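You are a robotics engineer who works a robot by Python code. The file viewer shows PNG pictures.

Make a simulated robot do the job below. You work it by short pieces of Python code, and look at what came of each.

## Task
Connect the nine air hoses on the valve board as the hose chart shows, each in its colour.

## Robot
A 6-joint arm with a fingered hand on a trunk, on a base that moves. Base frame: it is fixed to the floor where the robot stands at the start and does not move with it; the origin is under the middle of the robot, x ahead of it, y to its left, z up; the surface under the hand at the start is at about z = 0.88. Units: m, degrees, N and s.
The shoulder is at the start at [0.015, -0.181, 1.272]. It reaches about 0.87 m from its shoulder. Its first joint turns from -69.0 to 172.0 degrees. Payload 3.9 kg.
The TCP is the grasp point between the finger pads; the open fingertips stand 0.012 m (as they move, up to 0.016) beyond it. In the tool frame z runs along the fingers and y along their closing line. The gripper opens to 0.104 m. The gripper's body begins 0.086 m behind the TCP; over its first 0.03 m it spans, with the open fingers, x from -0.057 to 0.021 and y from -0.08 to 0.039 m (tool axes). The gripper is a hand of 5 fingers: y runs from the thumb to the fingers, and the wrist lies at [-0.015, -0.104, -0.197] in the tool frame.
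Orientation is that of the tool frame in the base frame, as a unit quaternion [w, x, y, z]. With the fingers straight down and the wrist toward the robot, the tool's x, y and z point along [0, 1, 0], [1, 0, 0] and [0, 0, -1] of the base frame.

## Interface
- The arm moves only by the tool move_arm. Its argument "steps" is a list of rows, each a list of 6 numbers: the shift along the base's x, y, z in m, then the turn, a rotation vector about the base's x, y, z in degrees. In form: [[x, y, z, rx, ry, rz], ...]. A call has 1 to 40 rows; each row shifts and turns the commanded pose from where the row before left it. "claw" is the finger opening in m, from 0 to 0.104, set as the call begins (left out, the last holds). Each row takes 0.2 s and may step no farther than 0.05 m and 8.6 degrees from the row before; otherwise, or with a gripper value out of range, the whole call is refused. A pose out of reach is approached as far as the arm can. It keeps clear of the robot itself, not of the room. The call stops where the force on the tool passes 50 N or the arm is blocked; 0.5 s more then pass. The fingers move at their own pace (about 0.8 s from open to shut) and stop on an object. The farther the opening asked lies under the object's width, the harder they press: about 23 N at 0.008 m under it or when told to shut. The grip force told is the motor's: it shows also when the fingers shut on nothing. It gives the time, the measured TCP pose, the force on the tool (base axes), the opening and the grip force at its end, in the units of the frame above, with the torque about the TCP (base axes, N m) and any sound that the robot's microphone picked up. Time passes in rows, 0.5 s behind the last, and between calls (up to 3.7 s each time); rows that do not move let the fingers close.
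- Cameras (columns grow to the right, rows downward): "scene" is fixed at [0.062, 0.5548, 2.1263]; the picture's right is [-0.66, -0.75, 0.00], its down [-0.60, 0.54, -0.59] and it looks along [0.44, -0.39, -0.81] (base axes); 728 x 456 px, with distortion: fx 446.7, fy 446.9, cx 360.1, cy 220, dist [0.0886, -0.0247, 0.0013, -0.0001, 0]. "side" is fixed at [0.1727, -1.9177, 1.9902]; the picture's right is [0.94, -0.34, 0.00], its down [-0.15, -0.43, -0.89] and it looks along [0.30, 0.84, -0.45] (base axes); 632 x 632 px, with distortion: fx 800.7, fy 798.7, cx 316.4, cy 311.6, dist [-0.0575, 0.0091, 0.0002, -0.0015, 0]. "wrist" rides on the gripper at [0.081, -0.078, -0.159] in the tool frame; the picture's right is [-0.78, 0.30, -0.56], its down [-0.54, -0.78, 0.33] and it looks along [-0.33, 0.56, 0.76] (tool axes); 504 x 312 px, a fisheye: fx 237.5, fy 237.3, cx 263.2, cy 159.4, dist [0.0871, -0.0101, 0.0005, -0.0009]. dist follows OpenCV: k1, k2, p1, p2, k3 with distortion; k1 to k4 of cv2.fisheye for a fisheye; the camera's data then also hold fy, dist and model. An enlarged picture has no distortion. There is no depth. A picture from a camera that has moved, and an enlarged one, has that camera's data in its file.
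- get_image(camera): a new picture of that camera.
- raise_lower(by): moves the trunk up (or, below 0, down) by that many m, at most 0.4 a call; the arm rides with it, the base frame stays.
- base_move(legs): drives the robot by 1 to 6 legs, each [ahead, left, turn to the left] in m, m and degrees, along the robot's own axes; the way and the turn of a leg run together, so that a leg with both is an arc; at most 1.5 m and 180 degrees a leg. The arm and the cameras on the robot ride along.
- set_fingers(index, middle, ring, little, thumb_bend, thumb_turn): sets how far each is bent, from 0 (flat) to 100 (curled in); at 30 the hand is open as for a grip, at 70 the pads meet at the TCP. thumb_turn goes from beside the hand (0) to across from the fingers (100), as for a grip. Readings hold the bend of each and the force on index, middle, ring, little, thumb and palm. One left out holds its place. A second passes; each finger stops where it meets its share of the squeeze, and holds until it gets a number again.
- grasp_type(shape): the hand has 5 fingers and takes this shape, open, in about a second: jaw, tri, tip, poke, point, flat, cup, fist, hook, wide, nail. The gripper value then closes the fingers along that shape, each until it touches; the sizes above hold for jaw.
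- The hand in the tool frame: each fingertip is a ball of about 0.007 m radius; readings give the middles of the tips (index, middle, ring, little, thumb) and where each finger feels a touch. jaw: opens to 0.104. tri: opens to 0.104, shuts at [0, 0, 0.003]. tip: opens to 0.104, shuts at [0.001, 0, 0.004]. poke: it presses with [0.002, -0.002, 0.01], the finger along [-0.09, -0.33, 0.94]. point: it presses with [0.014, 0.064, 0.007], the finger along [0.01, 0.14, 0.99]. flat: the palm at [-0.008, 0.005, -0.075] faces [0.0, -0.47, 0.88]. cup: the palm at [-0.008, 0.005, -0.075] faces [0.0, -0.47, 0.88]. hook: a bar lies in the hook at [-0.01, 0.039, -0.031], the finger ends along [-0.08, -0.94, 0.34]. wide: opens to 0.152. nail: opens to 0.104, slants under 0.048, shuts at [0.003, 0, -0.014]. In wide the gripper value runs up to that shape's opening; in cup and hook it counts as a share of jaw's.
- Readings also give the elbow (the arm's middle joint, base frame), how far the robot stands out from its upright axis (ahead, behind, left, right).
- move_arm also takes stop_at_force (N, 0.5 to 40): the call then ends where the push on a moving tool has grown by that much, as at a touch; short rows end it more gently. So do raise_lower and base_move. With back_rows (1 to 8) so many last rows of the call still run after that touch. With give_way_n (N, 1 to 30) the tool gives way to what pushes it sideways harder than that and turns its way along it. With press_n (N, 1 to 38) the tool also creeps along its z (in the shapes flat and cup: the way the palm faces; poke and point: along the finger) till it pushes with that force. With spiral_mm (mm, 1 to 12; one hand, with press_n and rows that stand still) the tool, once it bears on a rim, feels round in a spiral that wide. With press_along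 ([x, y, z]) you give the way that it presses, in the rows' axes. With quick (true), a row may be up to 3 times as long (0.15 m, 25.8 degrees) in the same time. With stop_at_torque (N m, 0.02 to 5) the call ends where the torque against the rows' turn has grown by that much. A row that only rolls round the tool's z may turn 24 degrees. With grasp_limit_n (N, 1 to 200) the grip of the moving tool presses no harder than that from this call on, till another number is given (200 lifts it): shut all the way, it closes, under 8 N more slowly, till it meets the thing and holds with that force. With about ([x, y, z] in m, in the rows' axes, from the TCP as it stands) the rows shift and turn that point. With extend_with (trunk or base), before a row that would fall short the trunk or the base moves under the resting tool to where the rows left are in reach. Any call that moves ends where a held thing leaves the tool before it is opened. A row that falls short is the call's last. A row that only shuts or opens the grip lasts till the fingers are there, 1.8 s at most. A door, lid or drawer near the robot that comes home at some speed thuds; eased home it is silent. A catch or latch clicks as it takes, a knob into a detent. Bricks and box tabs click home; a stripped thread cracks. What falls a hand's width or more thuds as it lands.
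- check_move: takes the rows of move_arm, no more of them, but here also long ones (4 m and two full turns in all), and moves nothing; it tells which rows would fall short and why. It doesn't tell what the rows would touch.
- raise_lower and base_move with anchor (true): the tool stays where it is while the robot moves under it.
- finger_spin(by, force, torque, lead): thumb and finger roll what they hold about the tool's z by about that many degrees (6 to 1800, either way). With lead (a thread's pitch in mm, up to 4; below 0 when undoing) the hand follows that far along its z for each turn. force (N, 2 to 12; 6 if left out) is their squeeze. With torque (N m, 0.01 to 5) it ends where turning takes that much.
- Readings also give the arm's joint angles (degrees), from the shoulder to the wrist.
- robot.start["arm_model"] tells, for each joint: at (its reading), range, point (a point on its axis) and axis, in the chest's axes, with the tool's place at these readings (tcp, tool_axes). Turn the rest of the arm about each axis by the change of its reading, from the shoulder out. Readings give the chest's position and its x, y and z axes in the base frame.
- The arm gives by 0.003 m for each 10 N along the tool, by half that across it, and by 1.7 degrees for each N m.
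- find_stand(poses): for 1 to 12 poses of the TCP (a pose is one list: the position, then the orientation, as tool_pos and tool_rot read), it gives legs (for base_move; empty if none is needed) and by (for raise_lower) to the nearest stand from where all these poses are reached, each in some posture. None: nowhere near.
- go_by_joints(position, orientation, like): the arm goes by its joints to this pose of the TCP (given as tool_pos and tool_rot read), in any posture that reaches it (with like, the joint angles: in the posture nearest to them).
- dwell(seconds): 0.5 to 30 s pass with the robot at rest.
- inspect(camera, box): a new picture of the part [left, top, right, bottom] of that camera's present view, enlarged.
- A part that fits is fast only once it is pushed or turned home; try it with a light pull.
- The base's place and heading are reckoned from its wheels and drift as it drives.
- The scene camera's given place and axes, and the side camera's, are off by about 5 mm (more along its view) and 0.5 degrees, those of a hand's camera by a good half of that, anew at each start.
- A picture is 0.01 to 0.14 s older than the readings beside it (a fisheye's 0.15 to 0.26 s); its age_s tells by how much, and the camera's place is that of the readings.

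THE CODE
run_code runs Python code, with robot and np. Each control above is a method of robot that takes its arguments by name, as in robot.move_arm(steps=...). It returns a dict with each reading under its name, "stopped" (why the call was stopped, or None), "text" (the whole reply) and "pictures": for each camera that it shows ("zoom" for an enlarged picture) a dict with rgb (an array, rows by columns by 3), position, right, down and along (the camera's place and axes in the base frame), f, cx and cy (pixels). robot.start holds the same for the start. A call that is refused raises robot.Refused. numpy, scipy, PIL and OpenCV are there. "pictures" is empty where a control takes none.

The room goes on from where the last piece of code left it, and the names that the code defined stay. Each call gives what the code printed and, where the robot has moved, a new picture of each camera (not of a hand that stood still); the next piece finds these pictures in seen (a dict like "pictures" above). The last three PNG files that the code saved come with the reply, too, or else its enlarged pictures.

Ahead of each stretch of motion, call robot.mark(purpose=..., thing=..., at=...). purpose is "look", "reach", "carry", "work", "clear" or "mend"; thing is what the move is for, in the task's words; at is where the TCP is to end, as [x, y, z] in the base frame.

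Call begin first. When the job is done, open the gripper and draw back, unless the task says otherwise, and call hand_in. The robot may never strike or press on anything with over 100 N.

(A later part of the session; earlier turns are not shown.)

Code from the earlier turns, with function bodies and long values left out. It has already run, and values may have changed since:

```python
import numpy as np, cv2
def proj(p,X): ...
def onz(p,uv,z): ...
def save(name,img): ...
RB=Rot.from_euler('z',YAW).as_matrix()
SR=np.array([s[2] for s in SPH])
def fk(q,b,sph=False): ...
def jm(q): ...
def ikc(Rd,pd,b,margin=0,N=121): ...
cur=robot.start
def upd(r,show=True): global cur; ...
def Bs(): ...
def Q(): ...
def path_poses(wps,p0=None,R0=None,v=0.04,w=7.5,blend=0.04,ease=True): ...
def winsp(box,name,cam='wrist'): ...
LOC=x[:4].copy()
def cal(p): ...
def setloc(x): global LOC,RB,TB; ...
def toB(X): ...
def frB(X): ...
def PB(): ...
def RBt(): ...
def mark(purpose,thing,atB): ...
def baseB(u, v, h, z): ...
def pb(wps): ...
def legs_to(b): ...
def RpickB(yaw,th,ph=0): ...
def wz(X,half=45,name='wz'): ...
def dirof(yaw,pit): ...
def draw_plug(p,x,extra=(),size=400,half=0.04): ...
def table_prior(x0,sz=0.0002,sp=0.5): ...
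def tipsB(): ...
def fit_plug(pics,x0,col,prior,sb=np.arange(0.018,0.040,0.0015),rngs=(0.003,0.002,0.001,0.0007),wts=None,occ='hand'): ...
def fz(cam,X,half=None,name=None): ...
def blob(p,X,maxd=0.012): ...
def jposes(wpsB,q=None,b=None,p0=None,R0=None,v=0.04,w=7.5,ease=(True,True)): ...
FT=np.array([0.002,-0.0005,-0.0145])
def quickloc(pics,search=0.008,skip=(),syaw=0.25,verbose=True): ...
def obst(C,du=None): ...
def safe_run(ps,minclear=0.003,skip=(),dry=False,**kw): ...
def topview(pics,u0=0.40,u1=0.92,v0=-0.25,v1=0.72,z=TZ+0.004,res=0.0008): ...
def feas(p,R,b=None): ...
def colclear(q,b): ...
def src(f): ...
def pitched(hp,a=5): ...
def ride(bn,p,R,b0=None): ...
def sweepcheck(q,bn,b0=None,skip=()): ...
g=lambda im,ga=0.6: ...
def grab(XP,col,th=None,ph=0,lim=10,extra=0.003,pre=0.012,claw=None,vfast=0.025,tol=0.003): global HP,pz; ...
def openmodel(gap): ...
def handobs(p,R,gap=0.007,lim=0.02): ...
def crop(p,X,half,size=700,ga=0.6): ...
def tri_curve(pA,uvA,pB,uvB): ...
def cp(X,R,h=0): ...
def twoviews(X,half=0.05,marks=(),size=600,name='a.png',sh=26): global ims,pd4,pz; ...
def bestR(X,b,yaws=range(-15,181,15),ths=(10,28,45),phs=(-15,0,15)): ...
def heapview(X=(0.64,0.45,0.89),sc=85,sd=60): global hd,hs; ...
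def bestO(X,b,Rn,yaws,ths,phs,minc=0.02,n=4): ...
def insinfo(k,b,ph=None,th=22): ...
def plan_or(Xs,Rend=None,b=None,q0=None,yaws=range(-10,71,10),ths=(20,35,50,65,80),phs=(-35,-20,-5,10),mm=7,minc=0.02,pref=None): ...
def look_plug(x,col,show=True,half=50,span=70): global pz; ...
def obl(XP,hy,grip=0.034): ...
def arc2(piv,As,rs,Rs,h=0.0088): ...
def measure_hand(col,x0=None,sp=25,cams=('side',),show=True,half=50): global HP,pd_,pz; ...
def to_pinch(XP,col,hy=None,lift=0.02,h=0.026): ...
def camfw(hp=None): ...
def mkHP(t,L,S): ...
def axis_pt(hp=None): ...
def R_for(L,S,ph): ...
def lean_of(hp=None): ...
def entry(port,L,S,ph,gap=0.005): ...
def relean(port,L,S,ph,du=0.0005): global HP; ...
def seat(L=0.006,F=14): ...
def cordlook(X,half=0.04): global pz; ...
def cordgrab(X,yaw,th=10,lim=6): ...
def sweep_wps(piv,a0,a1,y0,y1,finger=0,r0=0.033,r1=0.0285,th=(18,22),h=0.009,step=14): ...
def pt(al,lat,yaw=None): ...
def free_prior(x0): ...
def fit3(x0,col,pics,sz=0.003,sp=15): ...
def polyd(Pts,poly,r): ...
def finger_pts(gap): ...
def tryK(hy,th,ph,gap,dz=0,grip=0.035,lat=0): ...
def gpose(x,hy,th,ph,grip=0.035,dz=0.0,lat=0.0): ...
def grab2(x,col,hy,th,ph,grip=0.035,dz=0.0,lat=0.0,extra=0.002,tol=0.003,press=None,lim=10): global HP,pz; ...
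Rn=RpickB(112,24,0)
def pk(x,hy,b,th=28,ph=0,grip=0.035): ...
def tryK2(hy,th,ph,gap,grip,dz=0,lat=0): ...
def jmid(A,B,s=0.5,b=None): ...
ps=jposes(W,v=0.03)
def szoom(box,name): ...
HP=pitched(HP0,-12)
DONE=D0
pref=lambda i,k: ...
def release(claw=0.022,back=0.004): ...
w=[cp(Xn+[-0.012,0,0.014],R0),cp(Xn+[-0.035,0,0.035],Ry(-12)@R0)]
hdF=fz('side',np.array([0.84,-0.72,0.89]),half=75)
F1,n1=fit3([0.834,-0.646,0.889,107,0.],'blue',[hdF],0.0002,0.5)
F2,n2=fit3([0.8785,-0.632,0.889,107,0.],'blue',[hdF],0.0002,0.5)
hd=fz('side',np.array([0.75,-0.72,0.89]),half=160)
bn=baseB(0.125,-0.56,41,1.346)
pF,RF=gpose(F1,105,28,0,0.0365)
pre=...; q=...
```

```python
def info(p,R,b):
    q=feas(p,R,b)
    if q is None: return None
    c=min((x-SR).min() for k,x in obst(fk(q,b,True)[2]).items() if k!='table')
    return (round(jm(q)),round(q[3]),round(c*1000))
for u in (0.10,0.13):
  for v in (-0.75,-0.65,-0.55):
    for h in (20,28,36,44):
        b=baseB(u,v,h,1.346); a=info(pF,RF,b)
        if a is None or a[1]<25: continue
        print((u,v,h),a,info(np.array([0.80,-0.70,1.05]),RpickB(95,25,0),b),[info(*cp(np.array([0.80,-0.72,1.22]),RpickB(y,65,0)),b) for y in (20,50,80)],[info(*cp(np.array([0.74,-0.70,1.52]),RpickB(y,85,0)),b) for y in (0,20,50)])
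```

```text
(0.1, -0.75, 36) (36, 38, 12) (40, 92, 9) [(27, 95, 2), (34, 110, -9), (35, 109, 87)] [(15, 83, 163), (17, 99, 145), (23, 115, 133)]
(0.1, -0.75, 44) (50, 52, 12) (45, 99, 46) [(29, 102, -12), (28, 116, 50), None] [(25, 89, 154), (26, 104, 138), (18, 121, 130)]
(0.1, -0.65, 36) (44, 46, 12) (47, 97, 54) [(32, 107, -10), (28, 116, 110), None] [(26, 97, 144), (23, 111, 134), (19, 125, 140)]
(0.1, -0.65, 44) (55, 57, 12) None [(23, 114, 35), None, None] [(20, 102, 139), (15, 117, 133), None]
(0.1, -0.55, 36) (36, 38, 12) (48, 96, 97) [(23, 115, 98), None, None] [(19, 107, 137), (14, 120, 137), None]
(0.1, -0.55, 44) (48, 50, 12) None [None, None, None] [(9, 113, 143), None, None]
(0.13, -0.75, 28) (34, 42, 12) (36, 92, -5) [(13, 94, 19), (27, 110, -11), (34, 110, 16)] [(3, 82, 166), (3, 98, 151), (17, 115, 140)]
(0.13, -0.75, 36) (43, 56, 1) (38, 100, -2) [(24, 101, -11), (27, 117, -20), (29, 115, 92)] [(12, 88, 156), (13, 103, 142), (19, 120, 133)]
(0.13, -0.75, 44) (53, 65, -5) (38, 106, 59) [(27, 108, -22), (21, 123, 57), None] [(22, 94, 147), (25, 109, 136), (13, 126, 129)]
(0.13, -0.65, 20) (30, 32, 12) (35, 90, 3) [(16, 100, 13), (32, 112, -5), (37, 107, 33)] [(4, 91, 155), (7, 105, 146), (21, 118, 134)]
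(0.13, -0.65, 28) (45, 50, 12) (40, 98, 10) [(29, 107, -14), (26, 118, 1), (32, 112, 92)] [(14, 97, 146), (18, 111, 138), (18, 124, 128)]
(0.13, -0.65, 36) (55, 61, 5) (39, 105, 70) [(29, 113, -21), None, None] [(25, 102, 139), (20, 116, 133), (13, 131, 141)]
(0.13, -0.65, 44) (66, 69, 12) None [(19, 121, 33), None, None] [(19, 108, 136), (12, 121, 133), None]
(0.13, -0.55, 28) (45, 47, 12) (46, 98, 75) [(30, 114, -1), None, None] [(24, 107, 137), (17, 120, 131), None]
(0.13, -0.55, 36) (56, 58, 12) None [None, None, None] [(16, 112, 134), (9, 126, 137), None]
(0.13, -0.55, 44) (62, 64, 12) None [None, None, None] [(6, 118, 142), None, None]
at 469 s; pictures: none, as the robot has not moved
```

```python
bn=baseB(0.10,-0.65,36,1.346); qh=feas(pF+[0,0,0.03],RF,bn); out=[]
for X in ([0.68,-0.60,1.13],[0.68,-0.66,1.13],[0.70,-0.62,1.10],[0.66,-0.55,1.12],[0.72,-0.58,1.12]):
  for y in (20,40,60,80):
    for th in (25,40,55):
        pre=(np.array(X),RpickB(y,th,0)); q=feas(*pre,bn)
        if q is None or jm(q)<12: continue
        sw=sweepcheck(q,bn)
        if min(sw.values(),default=1)<0.04: continue
        out.append((round(np.abs(q-Q()).max()+np.abs(q-qh).max()),X,y,th,q.round(0),sw,toB(fk(q,Bs())[1]).round(3)))
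for o in sorted(out,key=lambda o:o[0])[:8]: print(o)
print(qh.round(0),Q())
```

```text
(142, [0.66, -0.55, 1.12], 60, 55, array([  8.,  -5.,   0., 126., -21., -72.,  78.]), {}, array([0.6  , 0.521, 1.12 ]))
(144, [0.66, -0.55, 1.12], 60, 40, array([ 18.,  -8.,   0., 122., -27., -88.,  67.]), {'fixture': 0.059}, array([0.6  , 0.521, 1.12 ]))
(152, [0.68, -0.6, 1.13], 40, 40, array([ 20.,  -6.,   0., 118., -40., -93.,  81.]), {'fixture': 0.048}, array([0.63 , 0.476, 1.13 ]))
(155, [0.72, -0.58, 1.12], 20, 55, array([ 21., -11.,   0., 100., -61., -79., 114.]), {'fixture': 0.045}, array([0.665, 0.504, 1.12 ]))
(156, [0.68, -0.6, 1.13], 40, 55, array([ 11.,  -6.,   0., 122., -39., -76.,  93.]), {}, array([0.63 , 0.476, 1.13 ]))
(157, [0.7, -0.62, 1.1], 40, 55, array([  7.,   2.,   0., 119., -34., -73., 100.]), {'fixture': 0.046}, array([0.653, 0.46 , 1.1  ]))
(159, [0.7, -0.62, 1.1], 80, 55, array([ -8.,  47.,   0., 123.,  20., -46.,  99.]), {'fixture': 0.047}, array([0.653, 0.46 , 1.1  ]))
(160, [0.7, -0.62, 1.1], 20, 55, array([ 14.,  -8.,   0., 108., -58., -78., 114.]), {'fixture': 0.047}, array([0.653, 0.46 , 1.1  ]))
[ 32.  33.   0.  55.  53. -52.   3.] [  46.8   12.7    0.    59.2  -36.7 -108.2  130.7]
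at 469 s; pictures: none, as the robot has not moved
```

```python
pre=(np.array([0.69,-0.61,1.13]),RpickB(52,48,0)); q=feas(*pre,bn); print(q.round(0),sweepcheck(q,bn),colclear(q,bn))
pn,Rn=ride(bn,*pre); mark('reach','blue hose on the right table, for CLAMP R',pF)
if safe_run(jposes([(np.array([0.745,0.395,1.115]),RpickB(18,38,0)),(pn,Rn)]),claw=0.021):
    upd(robot.base_move(legs=legs_to(bn))); print(toB([Bs()[0],Bs()[1],0]),Bs()[2]+LOC[2])
```

```text
[ 12.   7.   0. 126. -19. -85.  85.] {'fixture': 0.031} -0.004260493781011204
  sim 11 rows ok True margin 7 maxstep 10 q [ 12.   7.   0. 126. -19. -85.  85.] {'plugs': (0.052, 0, 18)}
    (0.78,0.39,1.10) (0.72,0.40,1.12) (0.68,0.43,1.13) (0.64,0.47,1.13)
t 472.0 p [0.6724, 0.41, 1.13] F [-0.4, -0.3, -0.4] T [0.02, 0.0, 0.0] gap 0.0205 grip 0.0 q [12.8, 4.9, 0.0, 124.1, -20.8, -84.2, 83.8] | stop: None ["joints allow a turn about the tool's z of: [40.0, -100.0]"]
t 479.2 p [0.6206, -0.6639, 1.1289] F [0.1, 0.2, -0.2] T [0.0, 0.0, 0.03] gap 0.0205 grip 0.1 q [12.8, 4.6, 0.0, 124.0, -21.1, -84.1, 83.7] | stop: None []
[ 0.0915 -0.6462  0.0012] 35.62350156599472
at 479 s; pictures: scene, wrist, side
```

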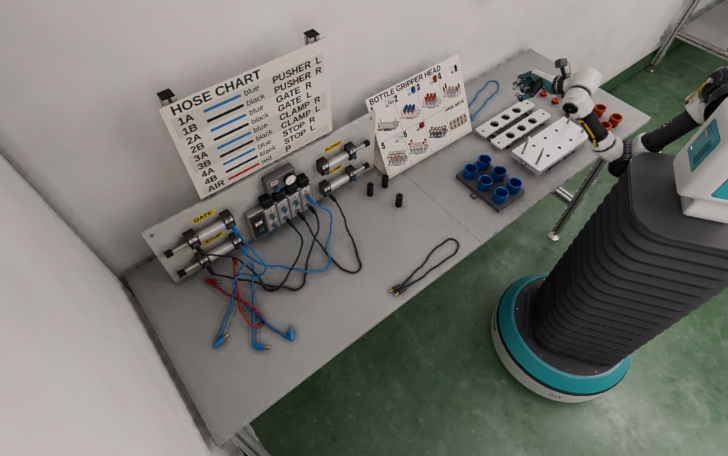

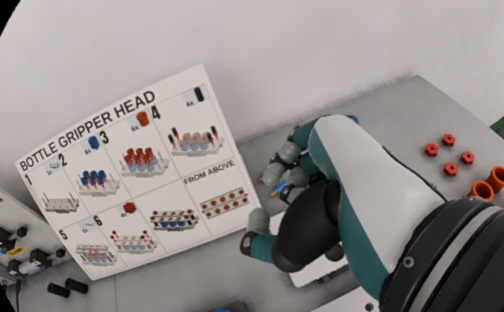

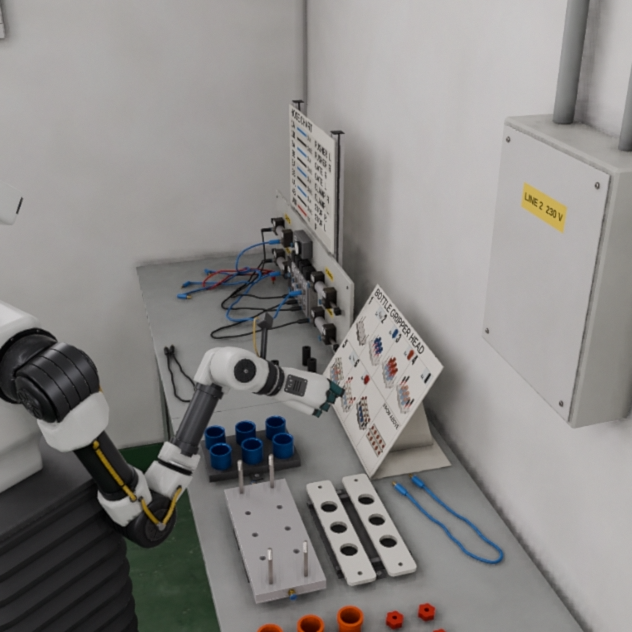

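```python
hsL=fz('scene',np.array([0.69,0.44,0.91]),half=75); save('a.png',cv2.resize(g(hsL['rgb'],0.65),None,fx=1.6,fy=1.6,interpolation=cv2.INTER_CUBIC))
T=tipsB(); pd_=fz('side',T[0],half=30); ps_=fz('scene',T[0],half=25); o=[]
for p_ in (pd_,ps_):
    im=g(p_['rgb'],0.7).copy()
    for X in T: cv2.drawMarker(im,tuple(int(a) for a in proj(cal(p_),X)),(255,0,255),cv2.MARKER_CROSS,12,1)
    o.append(cv2.resize(im,(int(im.shape[1]*500/im.shape[0]),500)))
save('b.png',np.hstack(o))
pz=wz(F1[:3],half=25); save('c.png',draw_plug(cal(pz),F1,size=400,half=0.04))
```

```text
at 479 s; pictures: a.png, b.png, c.png
```

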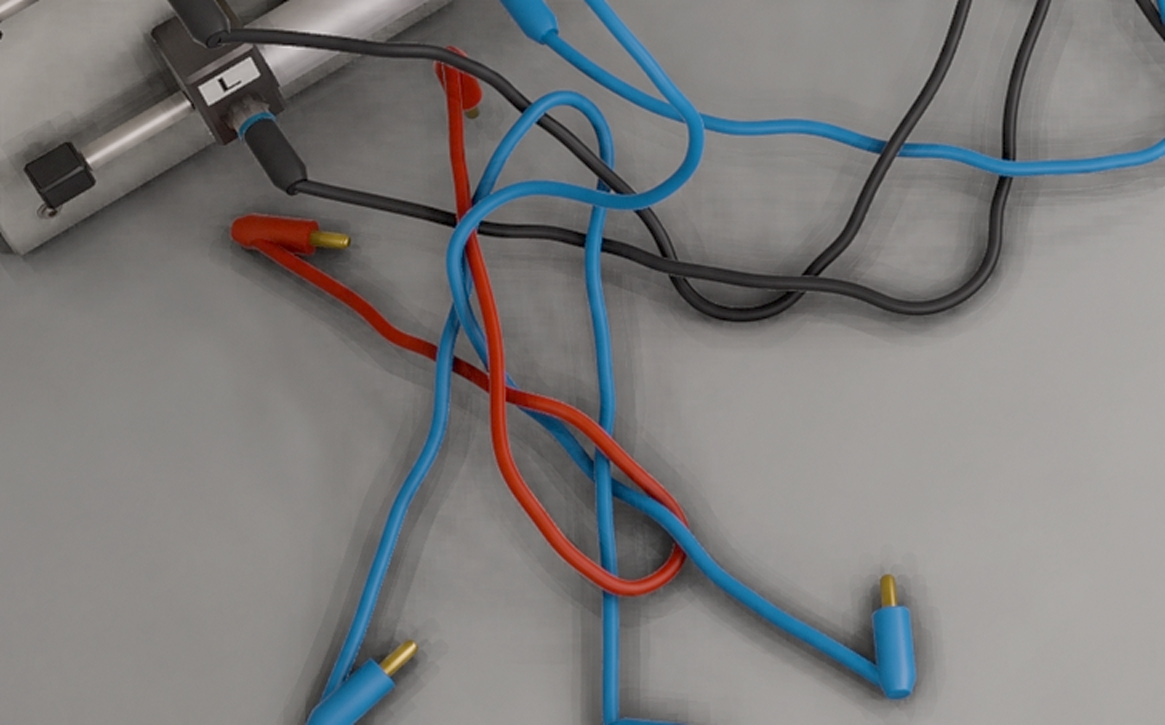

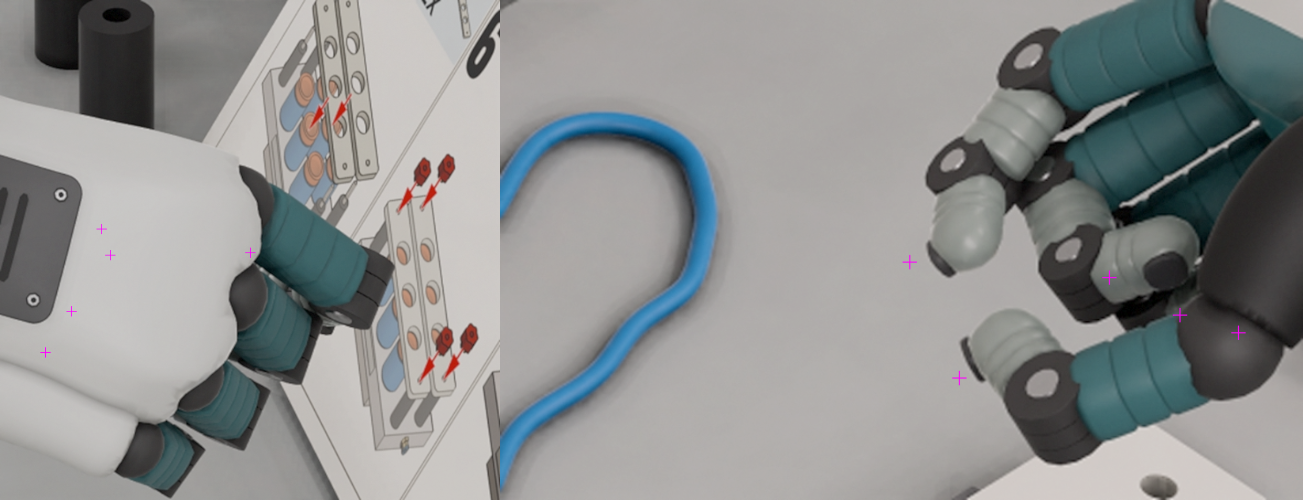

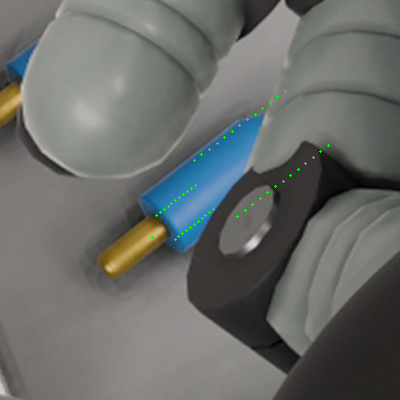

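```python
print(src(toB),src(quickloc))
c=cal(pz); bb=blob(c,F1[:3],0.03); X=onz(c,bb[0],0.889); x0=np.r_[X+0.0075*dirof(106,0),106,0]
xw,n=fit_plug([c],x0,'blue',table_prior(x0),sb=np.arange(0.018,0.03,0.0015),occ=None); print(xw.round(4),n,((xw-F1)[:2]*1000).round(1))
save('c.png',draw_plug(c,xw,size=400,half=0.04))
```

```text
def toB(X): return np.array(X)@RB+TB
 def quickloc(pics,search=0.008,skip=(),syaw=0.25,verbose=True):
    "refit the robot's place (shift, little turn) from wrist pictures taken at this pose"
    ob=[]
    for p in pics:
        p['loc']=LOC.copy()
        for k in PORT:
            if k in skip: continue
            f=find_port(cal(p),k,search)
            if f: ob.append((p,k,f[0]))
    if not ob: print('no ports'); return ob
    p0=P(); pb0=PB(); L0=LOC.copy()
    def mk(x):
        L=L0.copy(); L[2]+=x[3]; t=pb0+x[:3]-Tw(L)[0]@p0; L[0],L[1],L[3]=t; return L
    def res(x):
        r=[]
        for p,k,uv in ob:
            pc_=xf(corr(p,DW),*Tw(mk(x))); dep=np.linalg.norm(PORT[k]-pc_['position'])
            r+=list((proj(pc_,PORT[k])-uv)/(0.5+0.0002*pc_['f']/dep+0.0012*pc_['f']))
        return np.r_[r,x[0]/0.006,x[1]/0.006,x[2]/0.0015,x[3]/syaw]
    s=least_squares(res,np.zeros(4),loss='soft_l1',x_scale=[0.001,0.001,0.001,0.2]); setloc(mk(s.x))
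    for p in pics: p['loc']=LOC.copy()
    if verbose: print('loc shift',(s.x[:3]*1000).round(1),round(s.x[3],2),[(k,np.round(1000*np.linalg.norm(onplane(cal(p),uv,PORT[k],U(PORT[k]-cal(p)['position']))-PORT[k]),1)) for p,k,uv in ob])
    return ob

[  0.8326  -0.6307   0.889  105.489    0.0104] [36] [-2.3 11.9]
at 479 s; pictures: c.png
```

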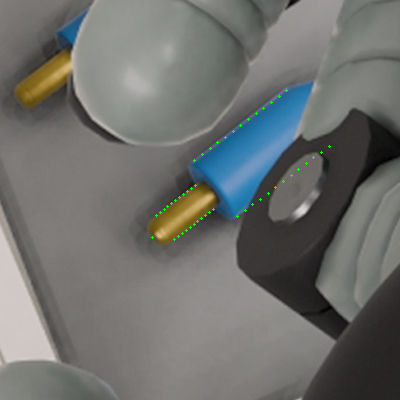

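```python
L_=LOC.copy(); L_[:2]-=(xw-F1)[:2]; setloc(L_); print(LOC,toB([Bs()[0],Bs()[1],0]))
w=[(np.array([0.79,-0.69,1.03]),RpickB(90,30,0)),(pF+[0,0,0.06],RF),(pF+[0,0,0.028],RF)]
if safe_run(jposes(w)):
    XP=look_plug(F1,'blue')
```

```text
[ 0.0109 -0.0088  4.8235  0.0012] [ 0.0938 -0.6581  0.0012]
  sim 13 rows ok True margin 19 maxstep 11 q [ 36.  31.   0.  50.  52. -52.   1.] {'table': (0.031, 12, 24), 'fixture': (0.005, 3, 42), 'card': (0.048, 11, 18)}
    (0.70,-0.62,1.14) (0.74,-0.63,1.13) (0.79,-0.68,1.04) (0.83,-0.69,0.97) (0.84,-0.67,0.90)
t 482.2 p [0.7747, -0.7291, 0.8987] F [-0.2, 0.8, 0.7] T [0.04, -0.01, 0.02] gap 0.0205 grip 0.1 q [35.5, 29.7, 0.0, 49.9, 50.7, -51.3, 1.8] | stop: None ["joints allow a turn about the tool's z of: [70.0, -10.0]"]
plug [  0.8366  -0.6425   0.889  105.6518   0.0611] [47] moved [ 1.8  0.1 -0. ] -0.2 True
at 482 s; pictures: scene, wrist, side, o1.png
```

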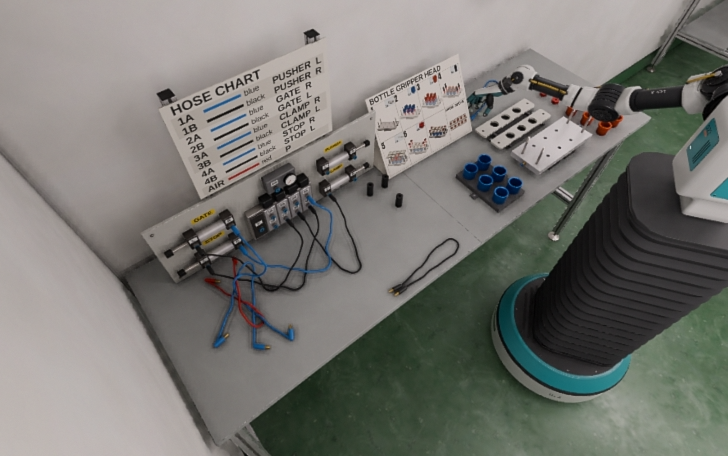

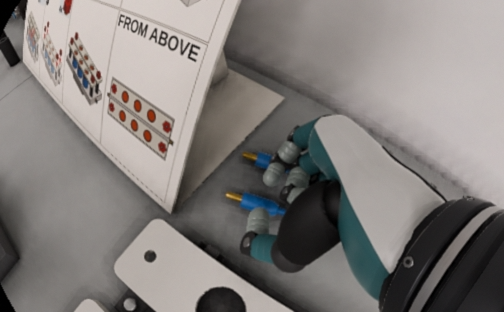

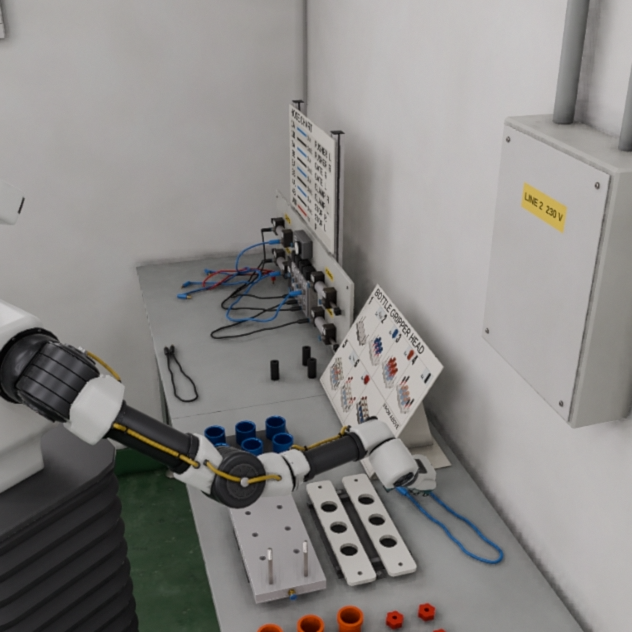

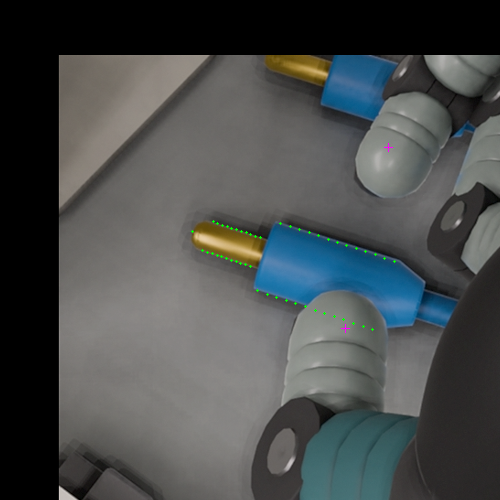

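```python
xg=obl(XP,104,0.0355)
print(grab(xg,'blue',extra=0.004)); print(camfw())
```

```text
t 483.9 p [0.7783, -0.7328, 0.8745] F [-1.0, 1.0, 2.3] T [-0.03, 0.07, 0.01] gap 0.0205 grip 0.2 q [39.4, 28.5, 0.0, 39.3, 52.8, -46.7, -5.2] | stop: None ['touch: [-, -, -, -, [-0.002, -0.0204, -0.0072]]', "joints allow a turn about the tool's z of: [60.0, 0.0]"]
  down: err [ 2.6 -1.9  0.5] tips z [0.8888 0.8898] [None, None, None, None, array([ 0.8295, -0.6835,  0.881 ])]
t 485.1 p [0.7777, -0.7334, 0.8738] F [0.1, -0.2, 2.2] T [0.0, 0.01, -0.02] gap 0.0093 grip 8.9 q [39.4, 28.4, 0.0, 39.2, 52.7, -46.7, -5.2] | stop: None ['mean force: [-0.1, 0.03, 2.31]', 'touch: [[0.0029, 0.0053, -0.0135], -, -, -, [0.0041, -0.0091, -0.0135]]', "joints allow a turn about the tool's z of: [60.0, 0.0]"]
  closed [array([ 0.8535, -0.6766,  0.8883]), None, None, None, array([ 0.8393, -0.679 ,  0.8888])] [8.5, 0.0, 0.0, 0.0, 9.2, 0.0]
in hand: tip [ 0.0374 -0.0059  0.0039] lean 27.7 skew -4.6 grip@38.3 mm, axis beyond contacts -0.3 mm, lateral -1.0
True
-31.7
at 485 s; pictures: scene, wrist, side, o1.png
```

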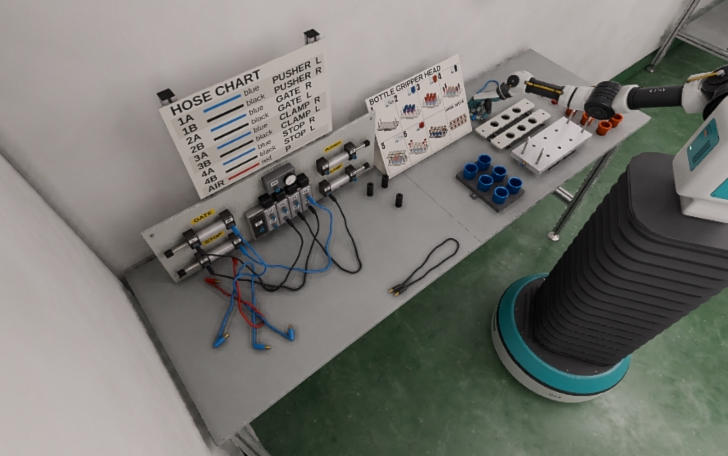

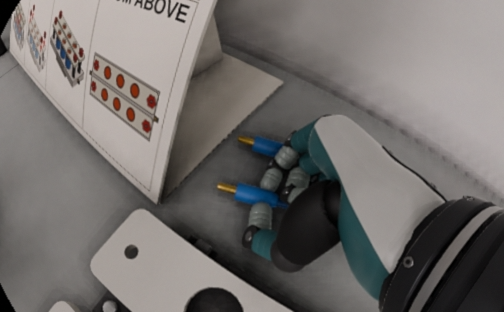

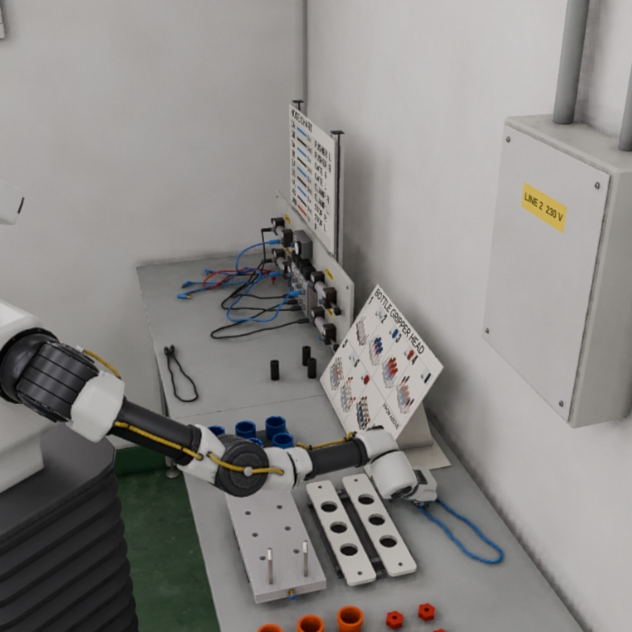

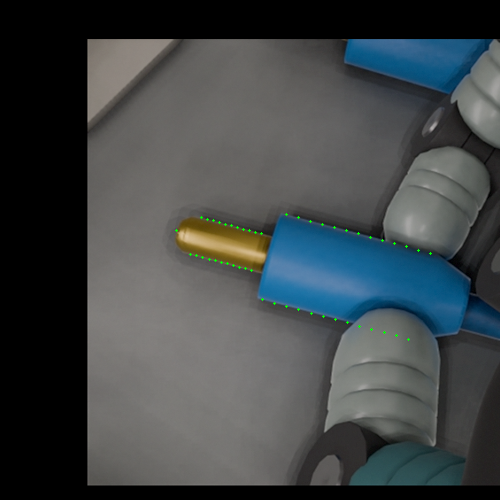

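```python
Xs=[np.array(x) for x in ([0.845,-0.685,0.94],[0.845,-0.72,1.07],[0.845,-0.745,1.22],[0.84,-0.75,1.38],[0.82,-0.73,1.50],[0.74,-0.68,1.58])]
pref=lambda i,k: (k[1]-[30,45,65,90,105,110][i])**2*1.0+abs(k[2])*4+(k[0]-[104,90,70,50,35,25][i])**2*0.05
W=plan_or(Xs,yaws=range(10,111,10),ths=(30,45,60,75,90,100,110),phs=(-20,-10,0,10),pref=pref,minc=0.025)
for x in W: print(feas(*x).round(0))
ps=jposes(W,v=0.035); safe_run(ps,skip=('table',),dry=True)
```

```text
[((100, 45, 0), 48), ((100, 60, 0), 62), ((100, 75, 0), 48), ((100, 90, 0), 42), ((100, 100, -10), 43), ((110, 110, -20), 32)]
[ 33.  36.   0.  50.  74. -49.   2.]
[ 27.  50.   0.  64.  96. -53.  13.]
[ 29.  63.   0.  70. 116. -53.  23.]
[ 39.  69.   0.  73. 122. -53.  40.]
[ 50.  66.   0.  78. 121. -47.  45.]
[ 54.  62.   0.  87. 132. -42.  43.]
  sim 24 rows ok True margin 32 maxstep 8 q [ 54.  62.   0.  87. 132. -42.  43.] {'ebox': (0.02, 12, 16), 'fixture': (0.014, 1, 15), 'card': (0.058, 0, 15)}
    (0.84,-0.68,0.93) (0.84,-0.70,1.03) (0.85,-0.72,1.13) (0.84,-0.73,1.24) (0.84,-0.74,1.34) (0.83,-0.73,1.44) (0.80,-0.70,1.53) (0.73,-0.67,1.58)
NOT RUN True {} every row is in reach
at 485 s; pictures: scene, wrist, side
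```

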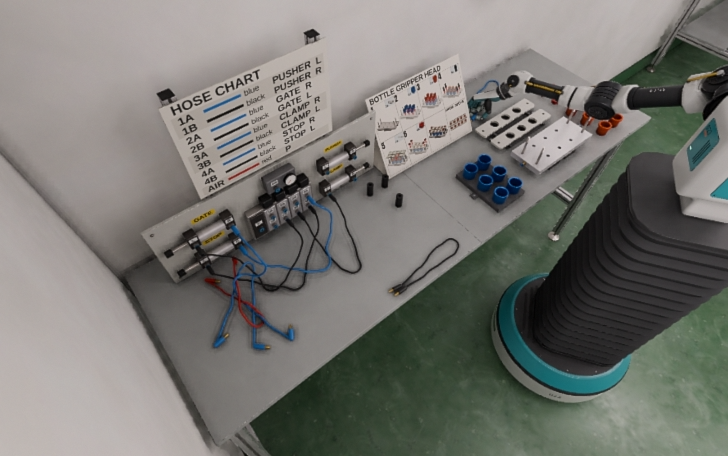

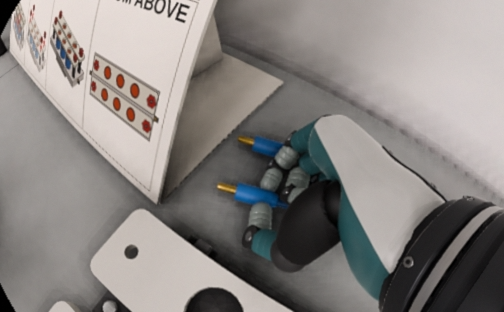

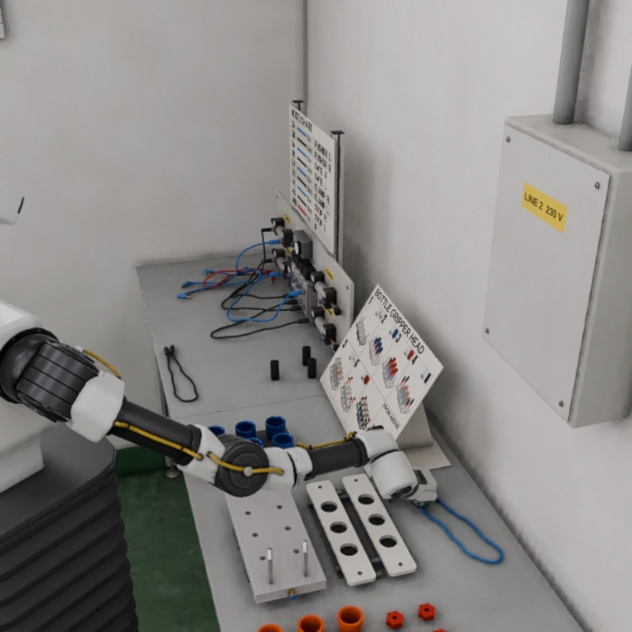

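```python
bn=baseB(0.065,0.22,45,1.346); print(insinfo('CLAMP R',bn,th=25),insinfo('3A',bn,th=25),pk(np.array([0.47,0.38,0.889,125,0]),125,bn))
for X in ([0.48,0.38,1.47],[0.50,0.36,1.50]):
    print(X,[(y,th,ph,info(*cp(np.array(X),RpickB(y,th,ph)),bn)[:2],round(colclear(feas(*cp(np.array(X),RpickB(y,th,ph)),bn),bn)*1000)) for y in (10,25,40) for th in (85,100,115) for ph in (-15,0) if (info(*cp(np.array(X),RpickB(y,th,ph)),bn) or (0,))[0]>6])
Xs=[np.array(x) for x in ([0.845,-0.685,0.94],[0.84,-0.70,1.07],[0.835,-0.72,1.22],[0.83,-0.73,1.38],[0.81,-0.71,1.51],[0.68,-0.58,1.62])]
pref=lambda i,k: (k[1]-[30,45,65,85,95,100][i])**2*1.0+abs(k[2])*4+(k[0]-[100,80,55,40,30,25][i])**2*1.0
W=plan_or(Xs,Rend=RpickB(22,100,-10),yaws=range(10,111,10),ths=(30,45,60,75,90,100),phs=(-20,-10,0,10,20),pref=pref,minc=0.025)
for x in W: print(feas(*x).round(0))
ps=jposes(W,v=0.035); safe_run(ps,skip=('table',),dry=True)
q=feas(*W[-1]); print(toB(fk(q,bn)[1]),sweepcheck(q,bn))
```

```text
[(47, 42), (74, 31)] [(39, 28), (64, 15)] (28, 25, 116)
[0.48, 0.38, 1.47] []
[0.5, 0.36, 1.5] []
[((90, 30, 10), 54), ((80, 30, 0), 48), ((50, 45, -10), 38), ((30, 75, -10), 38), ((20, 90, -10), 42), (None, 10)]
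[ 34.  31.   0.  58.  40. -59.  29.]
[ 25.  38.   0.  88.  29. -67.  55.]
[ 27.  36.   0. 104.   0. -77.  88.]
[ 38.  32.   0. 106. -20. -75. 107.]
[ 56.  19.   0.  99. -39. -71. 106.]
[ 69. -13.   0. 100. -65. -67.  96.]
  sim 29 rows ok True margin 10 maxstep 11 q [ 69. -13.   0. 100. -65. -67.  96.] {'fixture': (0.013, 1, 15), 'card': (0.056, 1, 15)}
    (0.84,-0.67,0.89) (0.85,-0.69,0.97) (0.84,-0.69,1.07) (0.84,-0.70,1.16) (0.85,-0.72,1.25) (0.85,-0.72,1.35) (0.84,-0.72,1.45) (0.81,-0.69,1.54) (0.75,-0.63,1.60) (0.69,-0.57,1.62)
NOT RUN True {} every row is in reach
[0.6432 0.3996 1.6215] {}
at 485 s; pictures: scene, wrist, side
```

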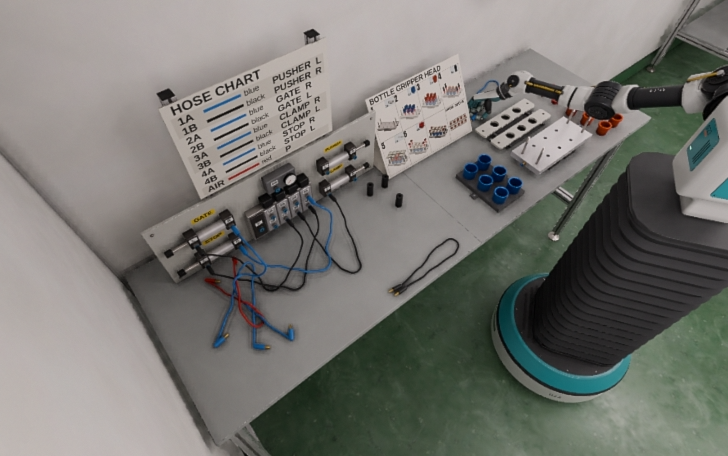

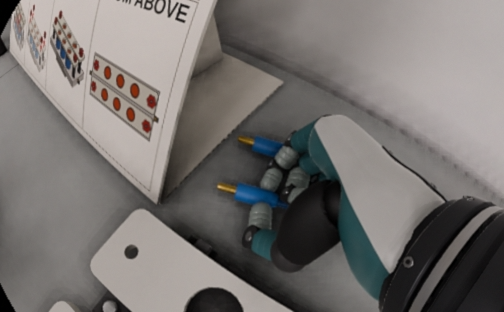

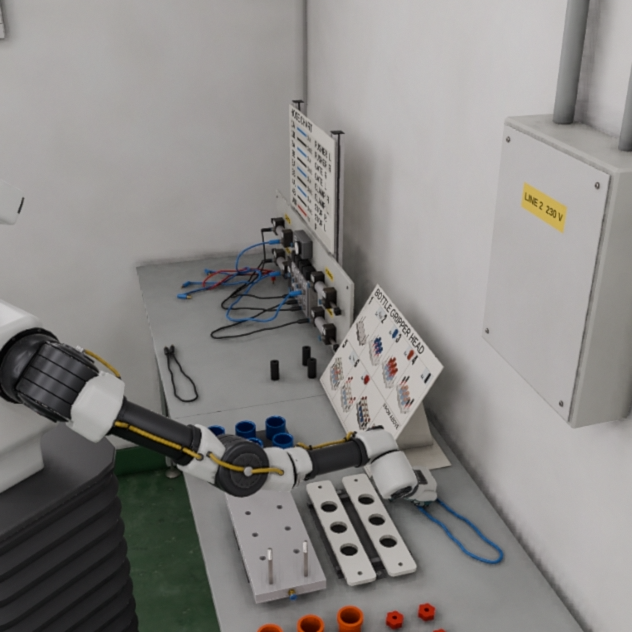

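```python
W[0]=cp(Xs[0],RpickB(98,31,4)); W[-1]=cp(np.array([0.70,-0.61,1.62]),RpickB(22,100,-10))
ps=jposes(W,v=0.032); mark('carry','blue hose from the right table to CLAMP R',W[-1][0])
safe_run(ps,skip=('table',))
t1=szoom([300,150,520,520],'t1'); save('a.png',g(t1['rgb'],0.8))
```

```text
sim 28 rows ok True margin 16 maxstep 11 q [ 70.  -7.   0. 101. -58. -68.  96.] {'fixture': (0.016, 0, 14), 'card': (0.058, 2, 18)}
    (0.85,-0.68,0.89) (0.84,-0.69,0.97) (0.84,-0.69,1.07) (0.84,-0.70,1.16) (0.85,-0.72,1.25) (0.85,-0.72,1.34) (0.84,-0.72,1.44) (0.82,-0.70,1.52) (0.77,-0.65,1.59) (0.71,-0.60,1.62)
t 491.8 p [0.6481, -0.6527, 1.6189] F [0.0, 0.0, -0.5] T [0.0, -0.04, 0.01] gap 0.0069 grip 4.4 q [68.9, -7.9, 0.0, 99.9, -59.8, -67.9, 96.3] | stop: None ['touch: [[0.0015, 0.0039, -0.0081], -, -, -, [0.0019, -0.0084, -0.0107]]', "joints allow a turn about the tool's z of: [70.0, -210.0]"]
at 492 s; pictures: scene, wrist, side, a.png
```

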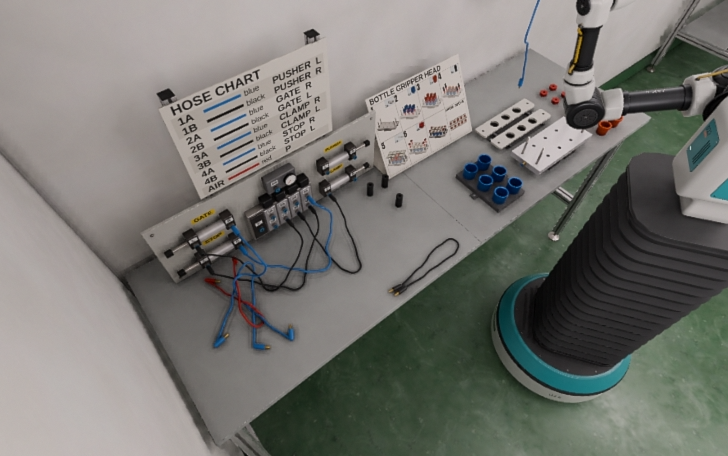

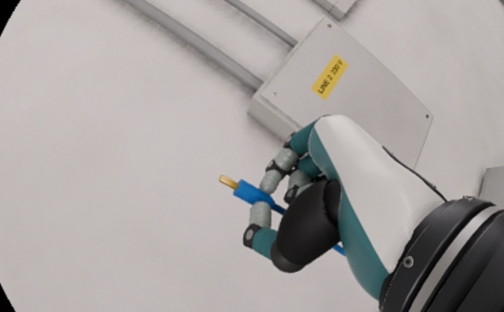

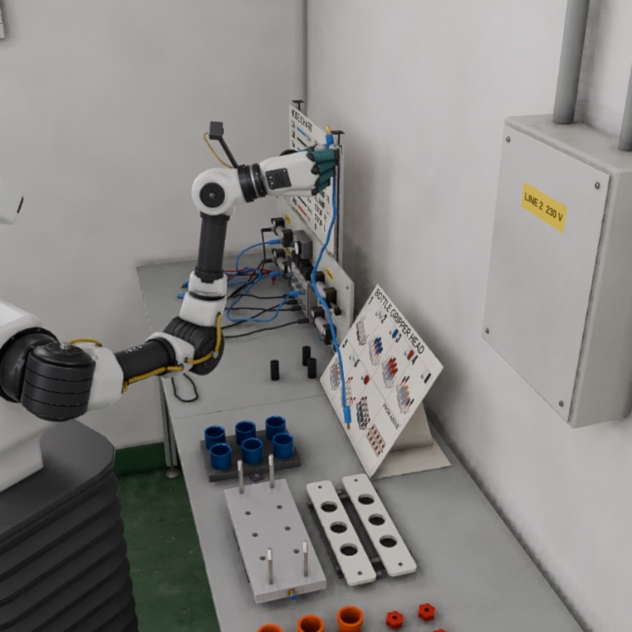

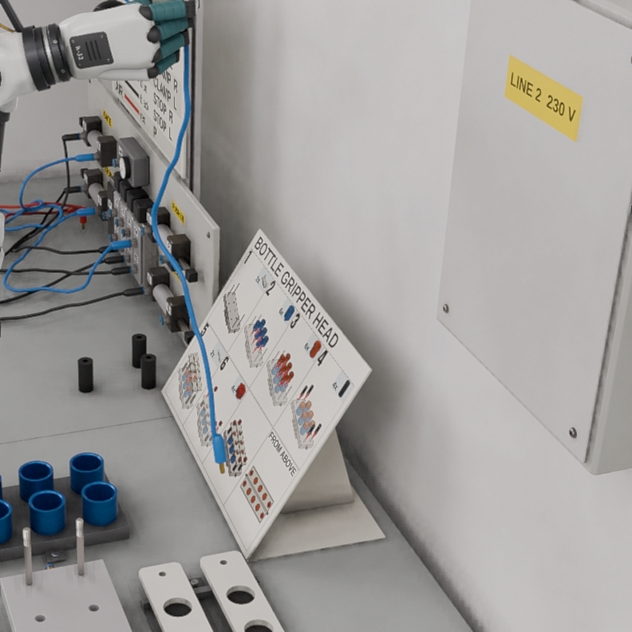

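```python
HP0=HP; HP=pitched(HP0,10); measure_hand('blue'); print(camfw(),cur['finger forces'],np.array(cur['fingertips'])[[0,4]])
r=upd(robot.dwell(seconds=0.5)); print(cur['finger forces'])
```

```text
tri [-0.3  0.   0.6] 0.2
[  0.6959  -0.5999   1.6573 133.8813  76.9078]
in hand: tip [ 0.0403 -0.0037 -0.0059] lean 6.4 skew -0.6 grip@38.8 mm, axis beyond contacts -0.9 mm, lateral -1.0
[  0.6959  -0.6      1.6576 130.7566  79.0091] [46, 42]
24.0 [4.1, 0.1, 0.0, 0.0, 4.2, 0.0] [[ 0.0041  0.0086 -0.0138]
 [ 0.0036 -0.0136 -0.0147]]
t 497.2 p [0.6486, -0.653, 1.6187] F [-0.8, 0.6, -0.3] T [0.0, 0.04, 0.02] gap 0.0069 grip 4.3 q [68.8, -7.8, 0.0, 99.9, -59.8, -67.9, 96.3] | stop: None ['mean force: [-0.59, 0.01, -0.9]', 'touch: [[0.0007, 0.0046, -0.0093], -, -, -, [0.0018, -0.0077, -0.0111]]']
[4.1, 0.0, 0.1, 0.0, 4.2, 0.0]
at 497 s; pictures: scene, wrist, side, o1.png
```

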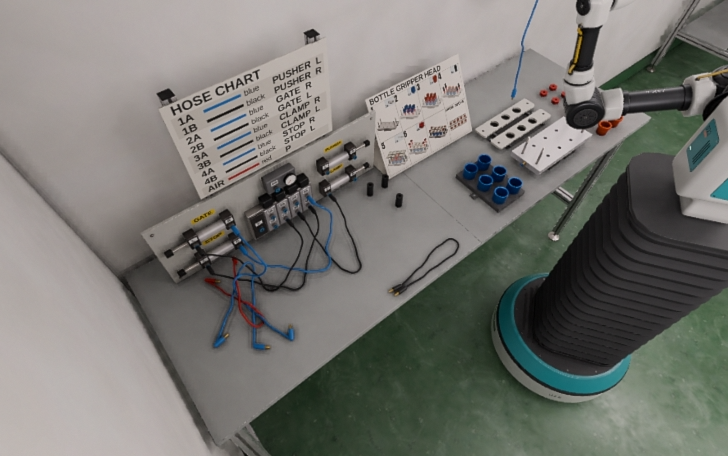

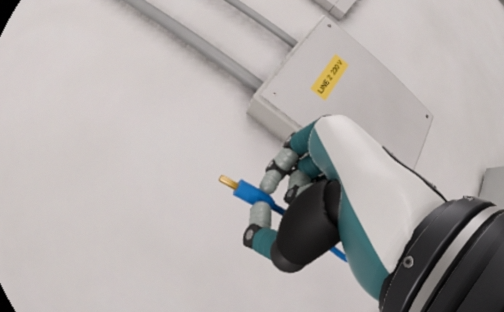

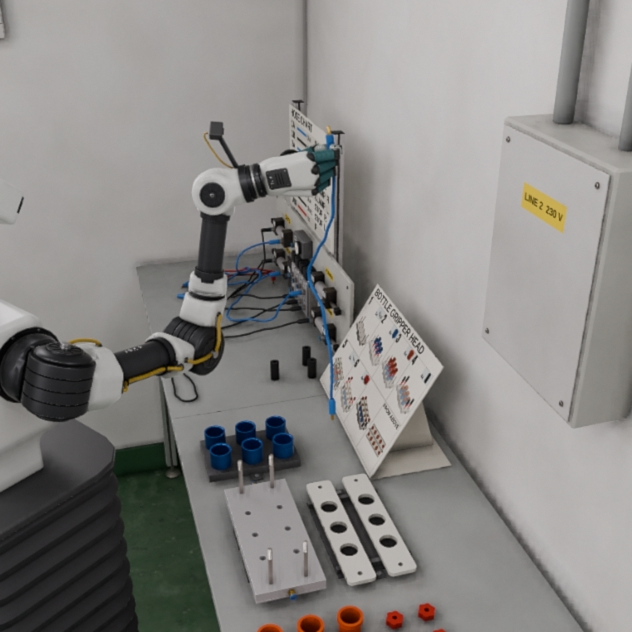

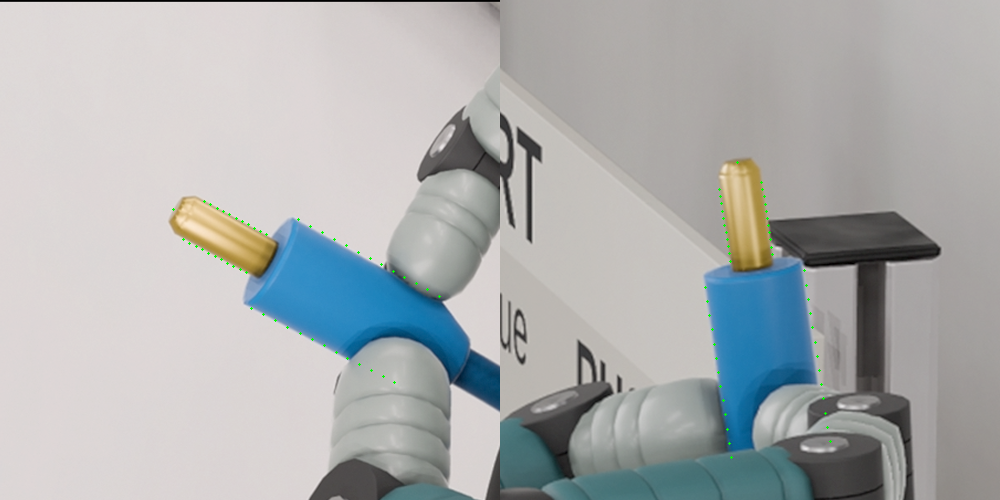

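```python
Xn=PB()+RBt()@FT; Wt=[cp(np.array([0.685,-0.585,1.63]),RpickB(24,122,-4))]; print(feas(*Wt[0]))
bm=baseB(-0.065,0.18,45,1.346)
if safe_run(path_poses(pb(Wt),v=0.02,w=5),skip=('table',)):
    print(toB(fk(Q(),bm)[1]),sweepcheck(Q(),bm),legs_to(bm))
    measure_hand('blue'); print(cur['finger forces'])
```

```text
[ 62.9087  -8.3062   0.      98.2223 -70.6824 -50.3403 126.6945]
  sim 6 rows ok True margin 15 maxstep 7 q [ 63.  -8.   0.  98. -71. -50. 127.] {}
    (0.70,-0.59,1.63) (0.70,-0.58,1.64)
t 503.4 p [0.6366, -0.6262, 1.6362] F [0.5, -0.2, -0.1] T [0.0, 0.0, 0.04] gap 0.0065 grip 5.1 q [62.4, -8.7, 0.0, 96.9, -71.3, -49.7, 127.4] | stop: None ['touch: [[0.004, 0.0036, -0.0103], -, -, -, [0.004, -0.0083, -0.0113]]', "joints allow a turn about the tool's z of: [80.0, -100.0]"]
[0.5215 0.3668 1.6293] {} [[0.4213950125355067, 0.7425878712371851, 9.37649843400527]]
tri [2.1 0.2 1.6] 0.9
[   0.6745   -0.583     1.6687 -175.0561   69.9458]
in hand: tip [ 0.0387 -0.0035 -0.003 ] lean 12.5 skew -1.0 grip@35.6 mm, axis beyond contacts 0.1 mm, lateral -0.5
[   0.6745   -0.5834    1.6683 -170.3821   69.8174] [43, 38]
[3.4, 0.1, 0.1, 0.1, 3.5, 0.0]
at 504 s; pictures: scene, wrist, side, o1.png
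```

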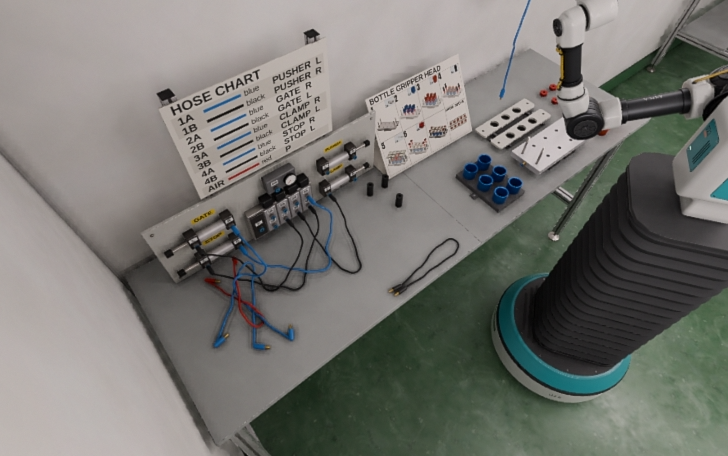

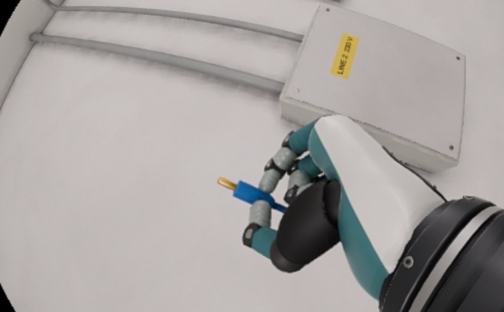

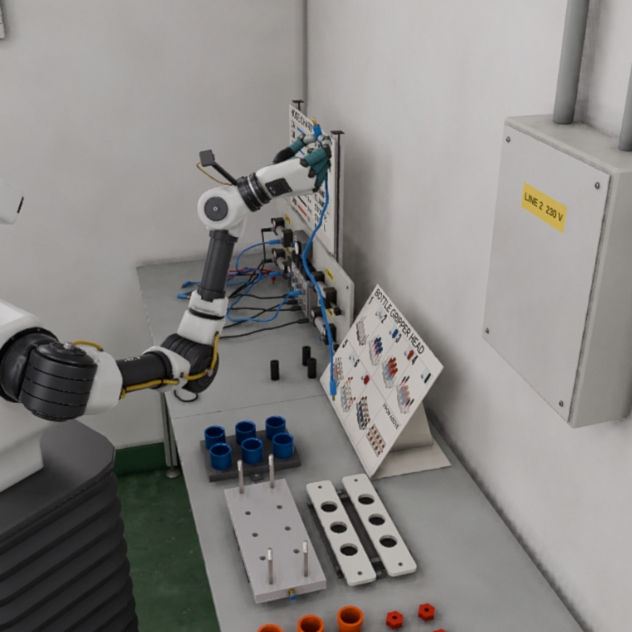

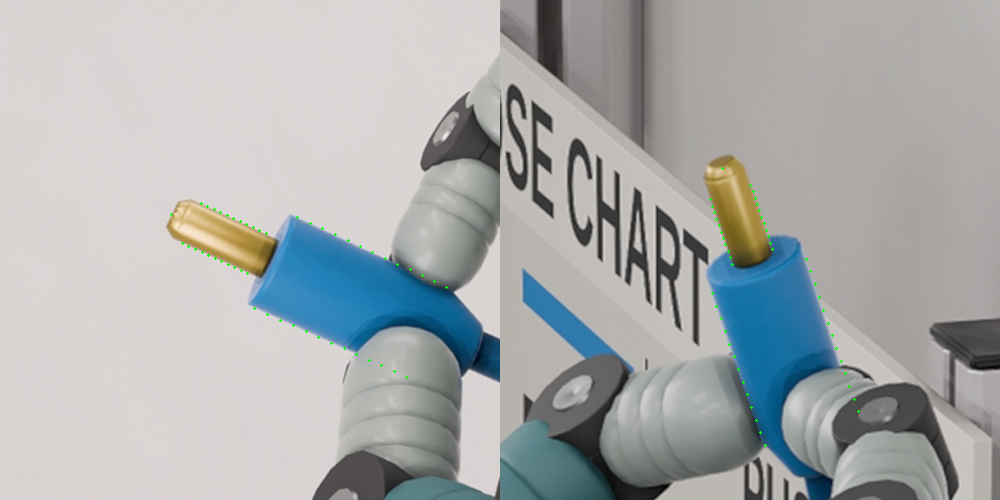

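```python
bm=baseB(-0.085,0.155,45,1.346); mark('carry','blue hose from the right table to CLAMP R',toB(fk(Q(),bm)[1]))
upd(robot.base_move(legs=legs_to(bm))); print(cur['finger forces'])
pl=winsp([200,150,504,312],'loc'); quickloc([pl],search=0.018,skip=DONE); print(toB([Bs()[0],Bs()[1],0]),Bs()[2]+LOC[2],PB())
measure_hand('blue')
```

```text
t 508.7 p [0.5275, 0.2807, 1.6369] F [0.7, -1.0, -0.7] T [-0.01, -0.02, 0.01] gap 0.007 grip 4.5 q [62.4, -8.7, 0.0, 96.9, -71.4, -49.7, 127.4] | stop: None ['touch: [[0.0024, 0.0044, -0.0087], -, -, -, [0.0032, -0.0079, -0.0121]]']
[4.7, 0.1, 0.1, 0.1, 4.4, 0.1]
no ports
[-0.0758  0.1412  0.0012] 44.32350156599472 [0.513  0.3152 1.6381]
tri [-6.1 -0.4  0.6] 2.1
[   0.4829    0.3037    1.6693 -160.7901   57.6317]
in hand: tip [ 0.0444 -0.0037 -0.0095] lean 4.5 skew -2.5 grip@41.6 mm, axis beyond contacts -2.3 mm, lateral -0.1
[   0.4831    0.3033    1.6704 -160.5529   61.6935] [37, 20]
at 509 s; pictures: scene, wrist, side, o1.png
```

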